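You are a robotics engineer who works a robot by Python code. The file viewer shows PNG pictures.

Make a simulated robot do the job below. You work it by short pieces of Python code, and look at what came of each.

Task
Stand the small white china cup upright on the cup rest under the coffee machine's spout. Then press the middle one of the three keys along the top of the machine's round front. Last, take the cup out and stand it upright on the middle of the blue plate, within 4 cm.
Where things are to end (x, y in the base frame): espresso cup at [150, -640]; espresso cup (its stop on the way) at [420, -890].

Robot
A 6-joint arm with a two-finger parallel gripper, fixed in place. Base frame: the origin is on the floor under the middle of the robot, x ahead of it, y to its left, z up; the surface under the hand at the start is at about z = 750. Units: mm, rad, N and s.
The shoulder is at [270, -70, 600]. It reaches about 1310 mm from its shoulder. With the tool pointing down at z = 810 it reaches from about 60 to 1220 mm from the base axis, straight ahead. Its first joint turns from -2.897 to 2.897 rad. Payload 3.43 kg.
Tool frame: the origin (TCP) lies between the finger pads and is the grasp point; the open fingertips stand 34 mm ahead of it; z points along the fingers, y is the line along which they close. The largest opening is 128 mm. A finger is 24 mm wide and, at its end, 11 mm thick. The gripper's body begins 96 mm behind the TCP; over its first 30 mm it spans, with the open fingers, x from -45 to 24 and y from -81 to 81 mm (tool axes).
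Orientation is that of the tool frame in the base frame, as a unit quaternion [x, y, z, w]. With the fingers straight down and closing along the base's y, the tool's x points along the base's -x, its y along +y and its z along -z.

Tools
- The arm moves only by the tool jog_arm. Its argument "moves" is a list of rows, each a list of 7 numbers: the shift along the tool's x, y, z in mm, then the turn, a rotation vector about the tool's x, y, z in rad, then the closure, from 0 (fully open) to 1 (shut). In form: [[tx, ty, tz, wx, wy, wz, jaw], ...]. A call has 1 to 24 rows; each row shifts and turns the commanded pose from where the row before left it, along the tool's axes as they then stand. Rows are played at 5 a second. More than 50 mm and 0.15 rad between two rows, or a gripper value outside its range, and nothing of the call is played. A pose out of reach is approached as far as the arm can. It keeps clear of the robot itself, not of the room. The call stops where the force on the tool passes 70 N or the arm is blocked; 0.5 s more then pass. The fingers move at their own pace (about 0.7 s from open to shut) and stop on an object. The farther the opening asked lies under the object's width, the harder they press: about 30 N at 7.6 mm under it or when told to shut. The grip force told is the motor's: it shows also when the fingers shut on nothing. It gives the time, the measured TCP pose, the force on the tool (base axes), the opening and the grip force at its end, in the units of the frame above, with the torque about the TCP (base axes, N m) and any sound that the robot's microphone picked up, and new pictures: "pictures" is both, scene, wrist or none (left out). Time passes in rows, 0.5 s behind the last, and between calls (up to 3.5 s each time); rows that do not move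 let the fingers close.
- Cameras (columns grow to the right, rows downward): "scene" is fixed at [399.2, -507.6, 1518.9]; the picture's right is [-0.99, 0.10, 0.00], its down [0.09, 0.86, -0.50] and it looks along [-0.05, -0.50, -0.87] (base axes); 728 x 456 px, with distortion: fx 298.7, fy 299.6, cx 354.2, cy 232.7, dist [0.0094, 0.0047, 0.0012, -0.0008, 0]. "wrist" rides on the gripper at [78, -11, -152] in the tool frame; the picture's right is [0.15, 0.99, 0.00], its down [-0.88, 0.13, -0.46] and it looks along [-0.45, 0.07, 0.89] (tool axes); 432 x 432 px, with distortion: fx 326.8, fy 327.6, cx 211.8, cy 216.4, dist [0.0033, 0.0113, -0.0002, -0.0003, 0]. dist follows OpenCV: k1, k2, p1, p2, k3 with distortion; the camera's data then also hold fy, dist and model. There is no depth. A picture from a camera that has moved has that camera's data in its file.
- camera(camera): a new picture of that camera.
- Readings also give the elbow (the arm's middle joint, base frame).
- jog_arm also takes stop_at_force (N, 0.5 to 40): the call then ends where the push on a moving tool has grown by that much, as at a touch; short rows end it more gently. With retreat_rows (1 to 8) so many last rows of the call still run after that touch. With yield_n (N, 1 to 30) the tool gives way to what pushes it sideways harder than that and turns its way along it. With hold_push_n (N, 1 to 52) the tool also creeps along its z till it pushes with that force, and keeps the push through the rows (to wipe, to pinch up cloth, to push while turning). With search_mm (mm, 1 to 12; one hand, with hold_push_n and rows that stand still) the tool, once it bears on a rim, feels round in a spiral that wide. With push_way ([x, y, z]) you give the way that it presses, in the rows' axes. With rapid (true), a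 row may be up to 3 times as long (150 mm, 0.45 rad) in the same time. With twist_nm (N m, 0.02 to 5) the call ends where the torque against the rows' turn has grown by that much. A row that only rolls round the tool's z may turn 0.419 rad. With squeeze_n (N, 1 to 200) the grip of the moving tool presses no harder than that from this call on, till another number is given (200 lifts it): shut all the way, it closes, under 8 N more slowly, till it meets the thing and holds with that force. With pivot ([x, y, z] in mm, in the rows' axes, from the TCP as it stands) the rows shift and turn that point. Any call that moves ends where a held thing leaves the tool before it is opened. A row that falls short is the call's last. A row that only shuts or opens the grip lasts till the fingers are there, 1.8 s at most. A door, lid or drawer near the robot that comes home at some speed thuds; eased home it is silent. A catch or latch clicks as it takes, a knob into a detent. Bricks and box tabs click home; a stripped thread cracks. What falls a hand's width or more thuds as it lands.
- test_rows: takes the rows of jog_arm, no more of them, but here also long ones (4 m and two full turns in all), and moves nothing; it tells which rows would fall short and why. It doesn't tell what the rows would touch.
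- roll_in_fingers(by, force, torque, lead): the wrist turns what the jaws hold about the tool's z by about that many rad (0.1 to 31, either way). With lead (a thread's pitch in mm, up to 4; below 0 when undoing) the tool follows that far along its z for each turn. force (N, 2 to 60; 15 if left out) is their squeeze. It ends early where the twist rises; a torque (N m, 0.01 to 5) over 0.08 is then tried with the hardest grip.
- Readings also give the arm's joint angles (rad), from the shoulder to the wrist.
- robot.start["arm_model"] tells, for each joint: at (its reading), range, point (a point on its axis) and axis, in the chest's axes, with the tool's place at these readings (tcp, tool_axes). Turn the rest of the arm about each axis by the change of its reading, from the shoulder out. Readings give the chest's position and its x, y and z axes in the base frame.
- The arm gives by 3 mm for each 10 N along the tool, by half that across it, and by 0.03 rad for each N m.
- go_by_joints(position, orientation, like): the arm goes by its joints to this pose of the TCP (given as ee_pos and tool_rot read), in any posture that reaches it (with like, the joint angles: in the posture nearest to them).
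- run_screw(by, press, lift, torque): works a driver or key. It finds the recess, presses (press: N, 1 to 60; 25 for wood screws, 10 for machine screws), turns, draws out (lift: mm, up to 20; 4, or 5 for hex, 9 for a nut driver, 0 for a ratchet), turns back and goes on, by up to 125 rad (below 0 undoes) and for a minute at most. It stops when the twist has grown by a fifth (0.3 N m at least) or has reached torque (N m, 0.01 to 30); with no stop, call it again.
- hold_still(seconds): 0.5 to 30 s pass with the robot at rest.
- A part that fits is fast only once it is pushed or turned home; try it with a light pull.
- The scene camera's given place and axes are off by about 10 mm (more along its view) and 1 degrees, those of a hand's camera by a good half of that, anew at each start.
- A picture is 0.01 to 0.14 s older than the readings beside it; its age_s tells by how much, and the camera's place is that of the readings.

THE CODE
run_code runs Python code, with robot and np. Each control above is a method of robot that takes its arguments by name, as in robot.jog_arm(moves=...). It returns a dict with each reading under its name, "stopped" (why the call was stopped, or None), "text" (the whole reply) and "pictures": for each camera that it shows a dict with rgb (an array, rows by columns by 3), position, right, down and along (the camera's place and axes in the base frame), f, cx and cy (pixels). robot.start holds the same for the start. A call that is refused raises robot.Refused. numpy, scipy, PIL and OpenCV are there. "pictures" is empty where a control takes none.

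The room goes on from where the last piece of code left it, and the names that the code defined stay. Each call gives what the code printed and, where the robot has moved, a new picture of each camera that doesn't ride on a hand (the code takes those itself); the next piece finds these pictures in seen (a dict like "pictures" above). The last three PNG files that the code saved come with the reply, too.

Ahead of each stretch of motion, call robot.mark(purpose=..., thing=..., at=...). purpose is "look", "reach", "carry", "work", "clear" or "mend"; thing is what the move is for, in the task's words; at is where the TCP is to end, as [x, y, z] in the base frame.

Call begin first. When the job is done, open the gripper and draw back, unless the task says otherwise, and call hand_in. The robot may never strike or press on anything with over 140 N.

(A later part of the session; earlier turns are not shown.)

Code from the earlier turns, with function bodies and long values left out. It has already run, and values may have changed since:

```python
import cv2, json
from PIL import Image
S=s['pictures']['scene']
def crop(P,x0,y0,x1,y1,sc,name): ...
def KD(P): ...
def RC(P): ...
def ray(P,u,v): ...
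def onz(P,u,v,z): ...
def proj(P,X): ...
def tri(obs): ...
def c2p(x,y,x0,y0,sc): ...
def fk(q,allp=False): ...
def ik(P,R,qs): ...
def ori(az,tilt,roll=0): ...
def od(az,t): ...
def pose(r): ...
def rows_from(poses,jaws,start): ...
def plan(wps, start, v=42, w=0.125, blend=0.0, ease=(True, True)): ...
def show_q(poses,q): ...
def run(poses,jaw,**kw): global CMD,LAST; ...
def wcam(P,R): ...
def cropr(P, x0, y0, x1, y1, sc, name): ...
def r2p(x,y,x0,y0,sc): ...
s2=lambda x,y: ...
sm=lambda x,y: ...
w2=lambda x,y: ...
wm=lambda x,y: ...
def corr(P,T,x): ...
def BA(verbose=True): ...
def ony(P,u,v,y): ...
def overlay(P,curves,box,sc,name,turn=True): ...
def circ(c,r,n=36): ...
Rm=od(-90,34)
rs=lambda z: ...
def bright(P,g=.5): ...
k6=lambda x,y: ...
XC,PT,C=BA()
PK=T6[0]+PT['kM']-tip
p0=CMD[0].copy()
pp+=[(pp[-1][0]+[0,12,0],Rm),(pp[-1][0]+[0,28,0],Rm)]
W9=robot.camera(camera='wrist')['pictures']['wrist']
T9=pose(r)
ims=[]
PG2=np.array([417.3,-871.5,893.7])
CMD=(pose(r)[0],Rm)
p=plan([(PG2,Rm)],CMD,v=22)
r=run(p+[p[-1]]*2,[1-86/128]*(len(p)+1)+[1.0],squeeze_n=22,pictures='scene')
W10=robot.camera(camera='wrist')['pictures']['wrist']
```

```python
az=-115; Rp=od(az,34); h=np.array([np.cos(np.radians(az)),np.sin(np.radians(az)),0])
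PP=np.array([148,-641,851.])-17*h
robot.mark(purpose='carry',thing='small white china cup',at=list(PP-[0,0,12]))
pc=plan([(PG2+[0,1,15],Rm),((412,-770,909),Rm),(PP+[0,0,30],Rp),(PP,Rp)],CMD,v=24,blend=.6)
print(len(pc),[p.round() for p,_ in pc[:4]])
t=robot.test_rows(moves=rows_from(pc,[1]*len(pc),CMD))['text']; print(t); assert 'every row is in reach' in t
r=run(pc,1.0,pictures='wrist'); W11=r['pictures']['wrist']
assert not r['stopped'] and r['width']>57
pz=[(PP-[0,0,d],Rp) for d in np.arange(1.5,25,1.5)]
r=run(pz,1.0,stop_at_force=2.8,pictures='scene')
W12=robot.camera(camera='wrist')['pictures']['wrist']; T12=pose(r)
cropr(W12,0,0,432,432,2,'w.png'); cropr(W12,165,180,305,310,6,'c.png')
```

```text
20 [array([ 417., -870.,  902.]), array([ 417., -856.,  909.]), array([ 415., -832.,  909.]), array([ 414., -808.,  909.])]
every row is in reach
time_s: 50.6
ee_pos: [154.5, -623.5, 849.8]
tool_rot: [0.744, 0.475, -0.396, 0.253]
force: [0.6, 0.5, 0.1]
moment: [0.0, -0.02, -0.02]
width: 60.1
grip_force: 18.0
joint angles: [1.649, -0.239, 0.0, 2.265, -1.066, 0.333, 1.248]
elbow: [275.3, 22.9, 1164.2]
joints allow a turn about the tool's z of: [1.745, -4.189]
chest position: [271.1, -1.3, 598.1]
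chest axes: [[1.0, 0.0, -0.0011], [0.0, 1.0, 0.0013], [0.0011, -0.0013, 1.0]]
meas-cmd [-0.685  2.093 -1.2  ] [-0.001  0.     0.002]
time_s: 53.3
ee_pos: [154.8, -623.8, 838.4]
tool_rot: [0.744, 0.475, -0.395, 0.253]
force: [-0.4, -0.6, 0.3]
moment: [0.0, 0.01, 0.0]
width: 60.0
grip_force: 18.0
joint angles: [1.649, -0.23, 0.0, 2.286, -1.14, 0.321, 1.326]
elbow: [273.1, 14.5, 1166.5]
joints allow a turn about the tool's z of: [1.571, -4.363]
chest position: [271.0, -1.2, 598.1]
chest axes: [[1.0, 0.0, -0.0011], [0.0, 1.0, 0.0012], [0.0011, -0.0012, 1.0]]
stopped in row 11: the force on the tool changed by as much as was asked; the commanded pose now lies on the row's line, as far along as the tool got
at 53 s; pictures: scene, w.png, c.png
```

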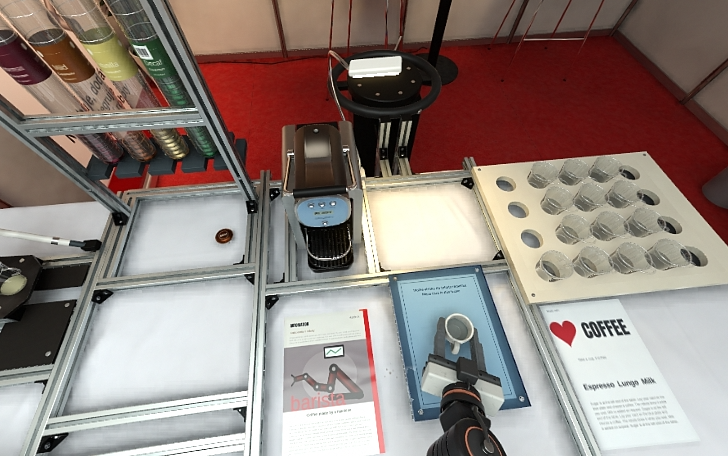

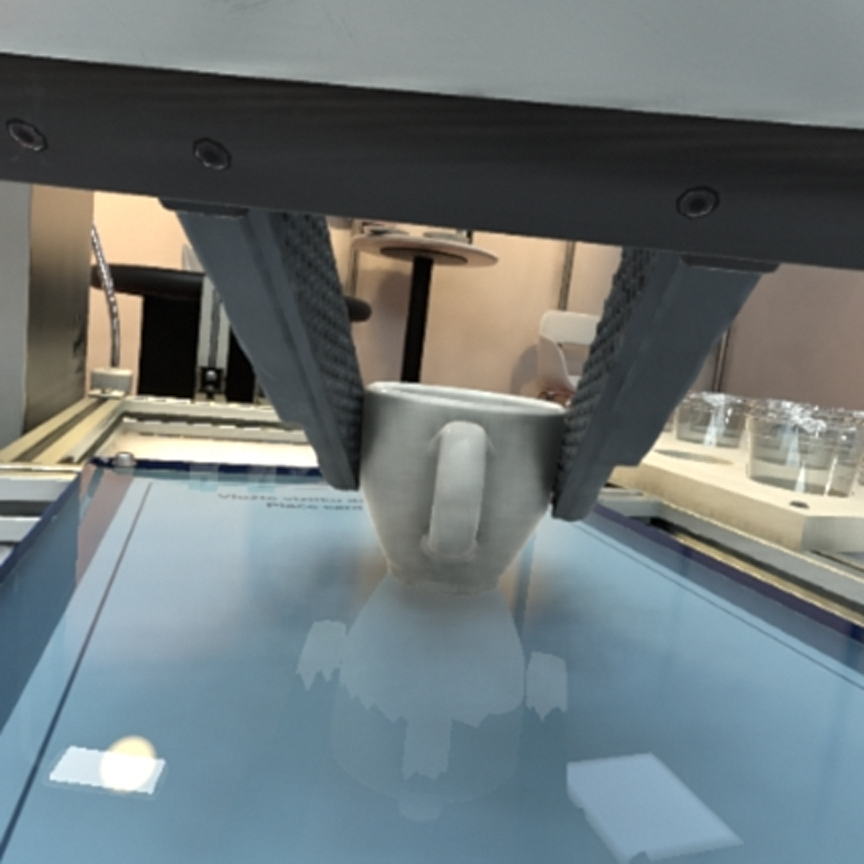

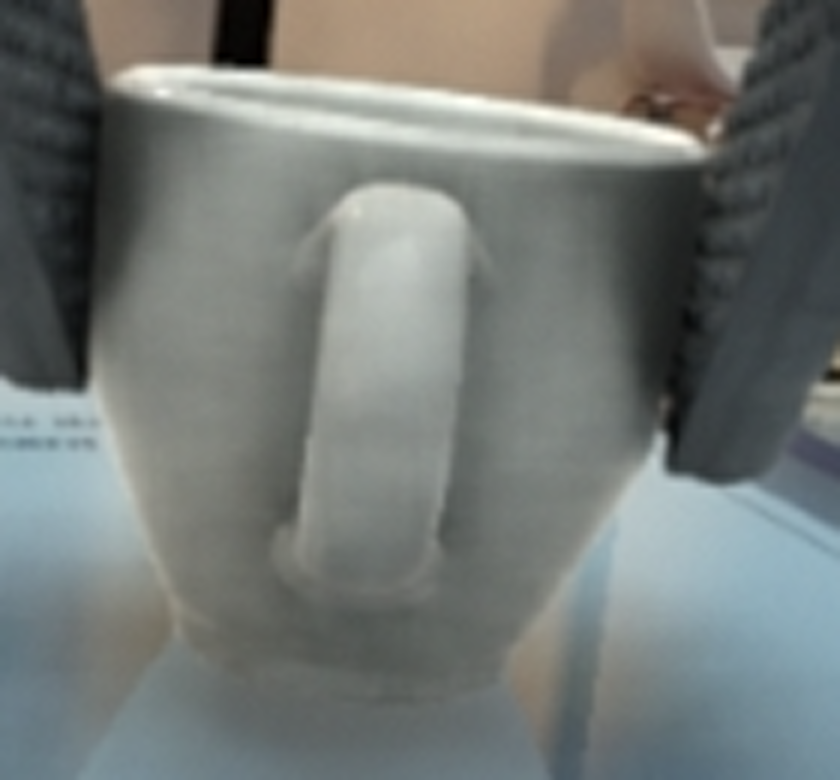

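```python
CMD=(T12[0].copy(),Rp)
PE=CMD[0]-70*Rp[:,2]+[0,0,100]
robot.mark(purpose='clear',thing='small white china cup',at=list(PE))
r=run([CMD],1-90/128)
assert r['width']>80
pe=plan([(CMD[0]-60*Rp[:,2]+[0,0,10],Rp),(PE,Rp)],CMD,v=32,blend=.7)
r=run(pe,0.0,squeeze_n=200,pictures='scene')
W13=robot.camera(camera='wrist')['pictures']['wrist']; T13=pose(r); S13=r['pictures']['scene']
cropr(W13,0,0,432,432,2,'w.png'); crop(S13,0,0,728,456,2,'s.png')
d=np.abs(S13['rgb'].astype(int)-S['rgb'].astype(int)).max(2); Image.fromarray(np.clip(d*3,0,255).astype(np.uint8)).save('d.png')
```

```text
time_s: 53.9
ee_pos: [155.4, -624.7, 839.2]
tool_rot: [0.745, 0.475, -0.395, 0.252]
force: [1.0, 0.2, -0.6]
mean force: [-0.3, -0.48, -0.49]
moment: [-0.01, 0.0, 0.03]
width: 90.0
grip_force: 0.1
joint angles: [1.649, -0.23, 0.0, 2.285, -1.138, 0.323, 1.323]
elbow: [276.3, 15.2, 1163.3]
joints allow a turn about the tool's z of: [1.571, -4.363]
chest position: [271.0, -1.2, 598.1]
chest axes: [[1.0, 0.0, -0.0011], [0.0, 1.0, 0.0012], [0.0011, -0.0012, 1.0]]
meas-cmd [ 0.6 -0.9  0.8] [ 0.002 -0.001  0.001]
time_s: 55.8
ee_pos: [179.0, -572.9, 976.3]
tool_rot: [0.745, 0.476, -0.395, 0.252]
force: [-1.3, 0.1, 0.5]
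moment: [-0.04, 0.01, 0.0]
width: 128.3
grip_force: 0.1
joint angles: [1.583, -0.389, 0.0, 2.108, -0.654, 0.592, 0.813]
elbow: [273.6, 103.5, 1145.6]
joints allow a turn about the tool's z of: [2.094, -3.84]
chest position: [271.3, -0.2, 598.6]
chest axes: [[1.0, 0.0001, -0.0011], [-0.0001, 1.0, 0.0008], [0.0011, -0.0008, 1.0]]
meas-cmd [-0.326 -1.695 -1.244] [ 0.003 -0.001  0.002]
at 56 s; pictures: scene, w.png, s.png, d.png
```

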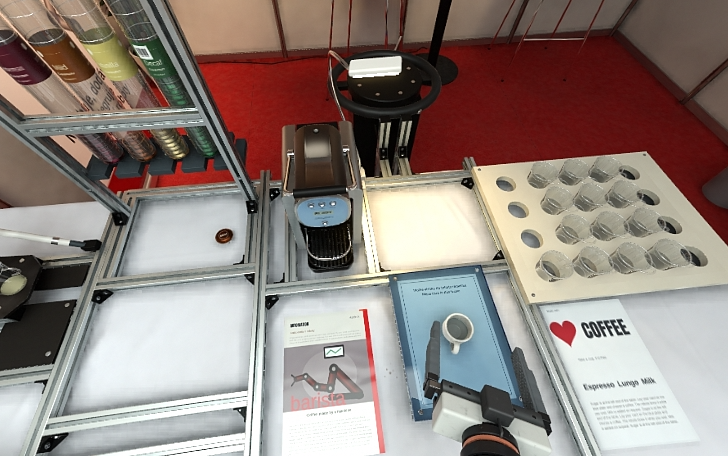

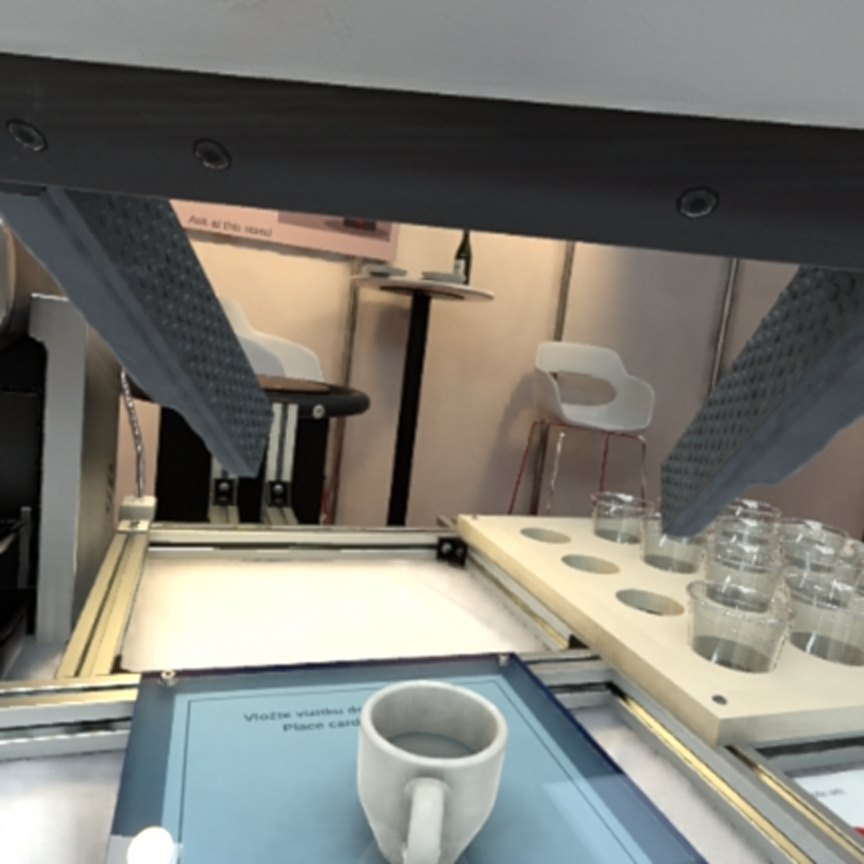

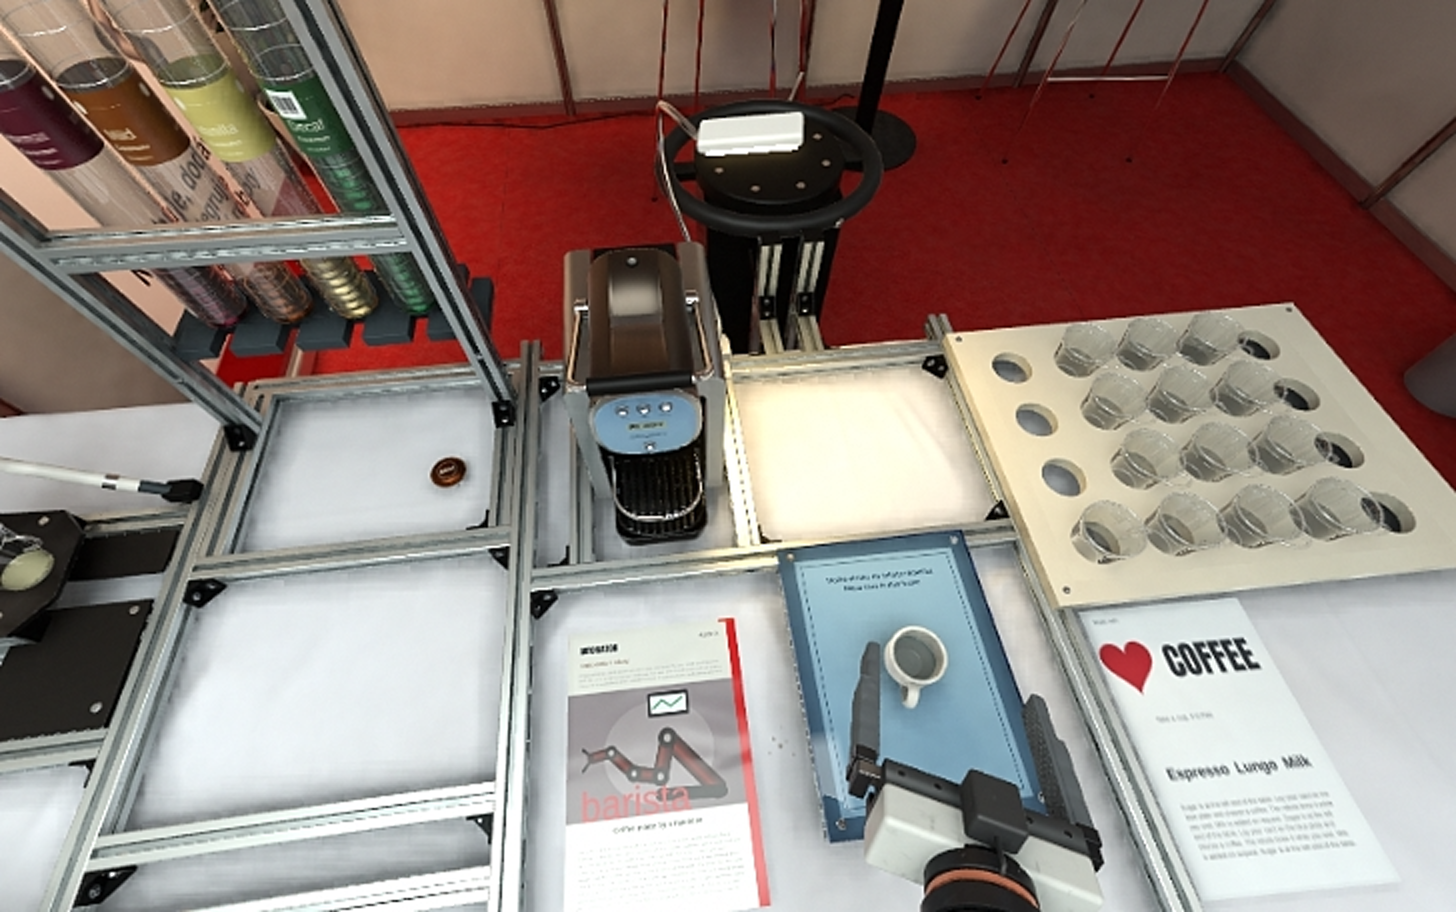

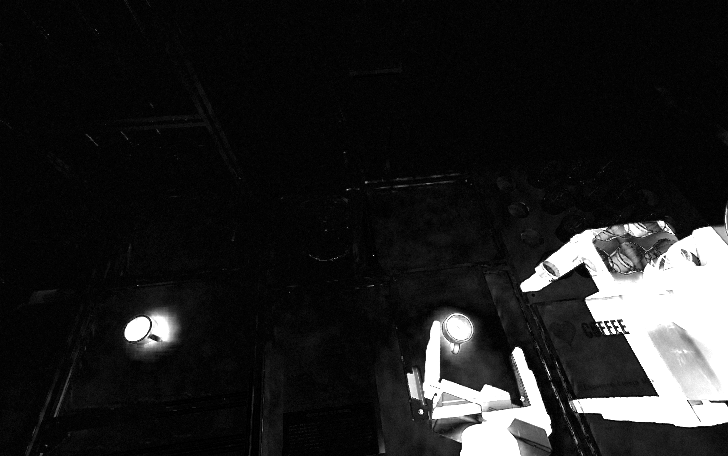

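```python
X,e=tri([(C['S'],*s2(918,654)),(corr(W13,T13,XC),*w2(433,722))]); mid=np.mean([PT[k] for k in('p1','p2','p3','p4')],0)
print(X,e,mid,np.linalg.norm((X-mid)[:2]),np.linalg.norm(X[:2]-[150,-640]))
```

```text
[ 145.928 -644.133  839.77 ] [np.float64(2.0278522366251783), np.float64(2.0278522366252623)] [ 146.074 -641.694  791.477] 2.444115867480687 5.802221291920941
at 56 s; pictures: none, as the robot has not moved
```

Request:
hand_in()

```text
Handed in.
```

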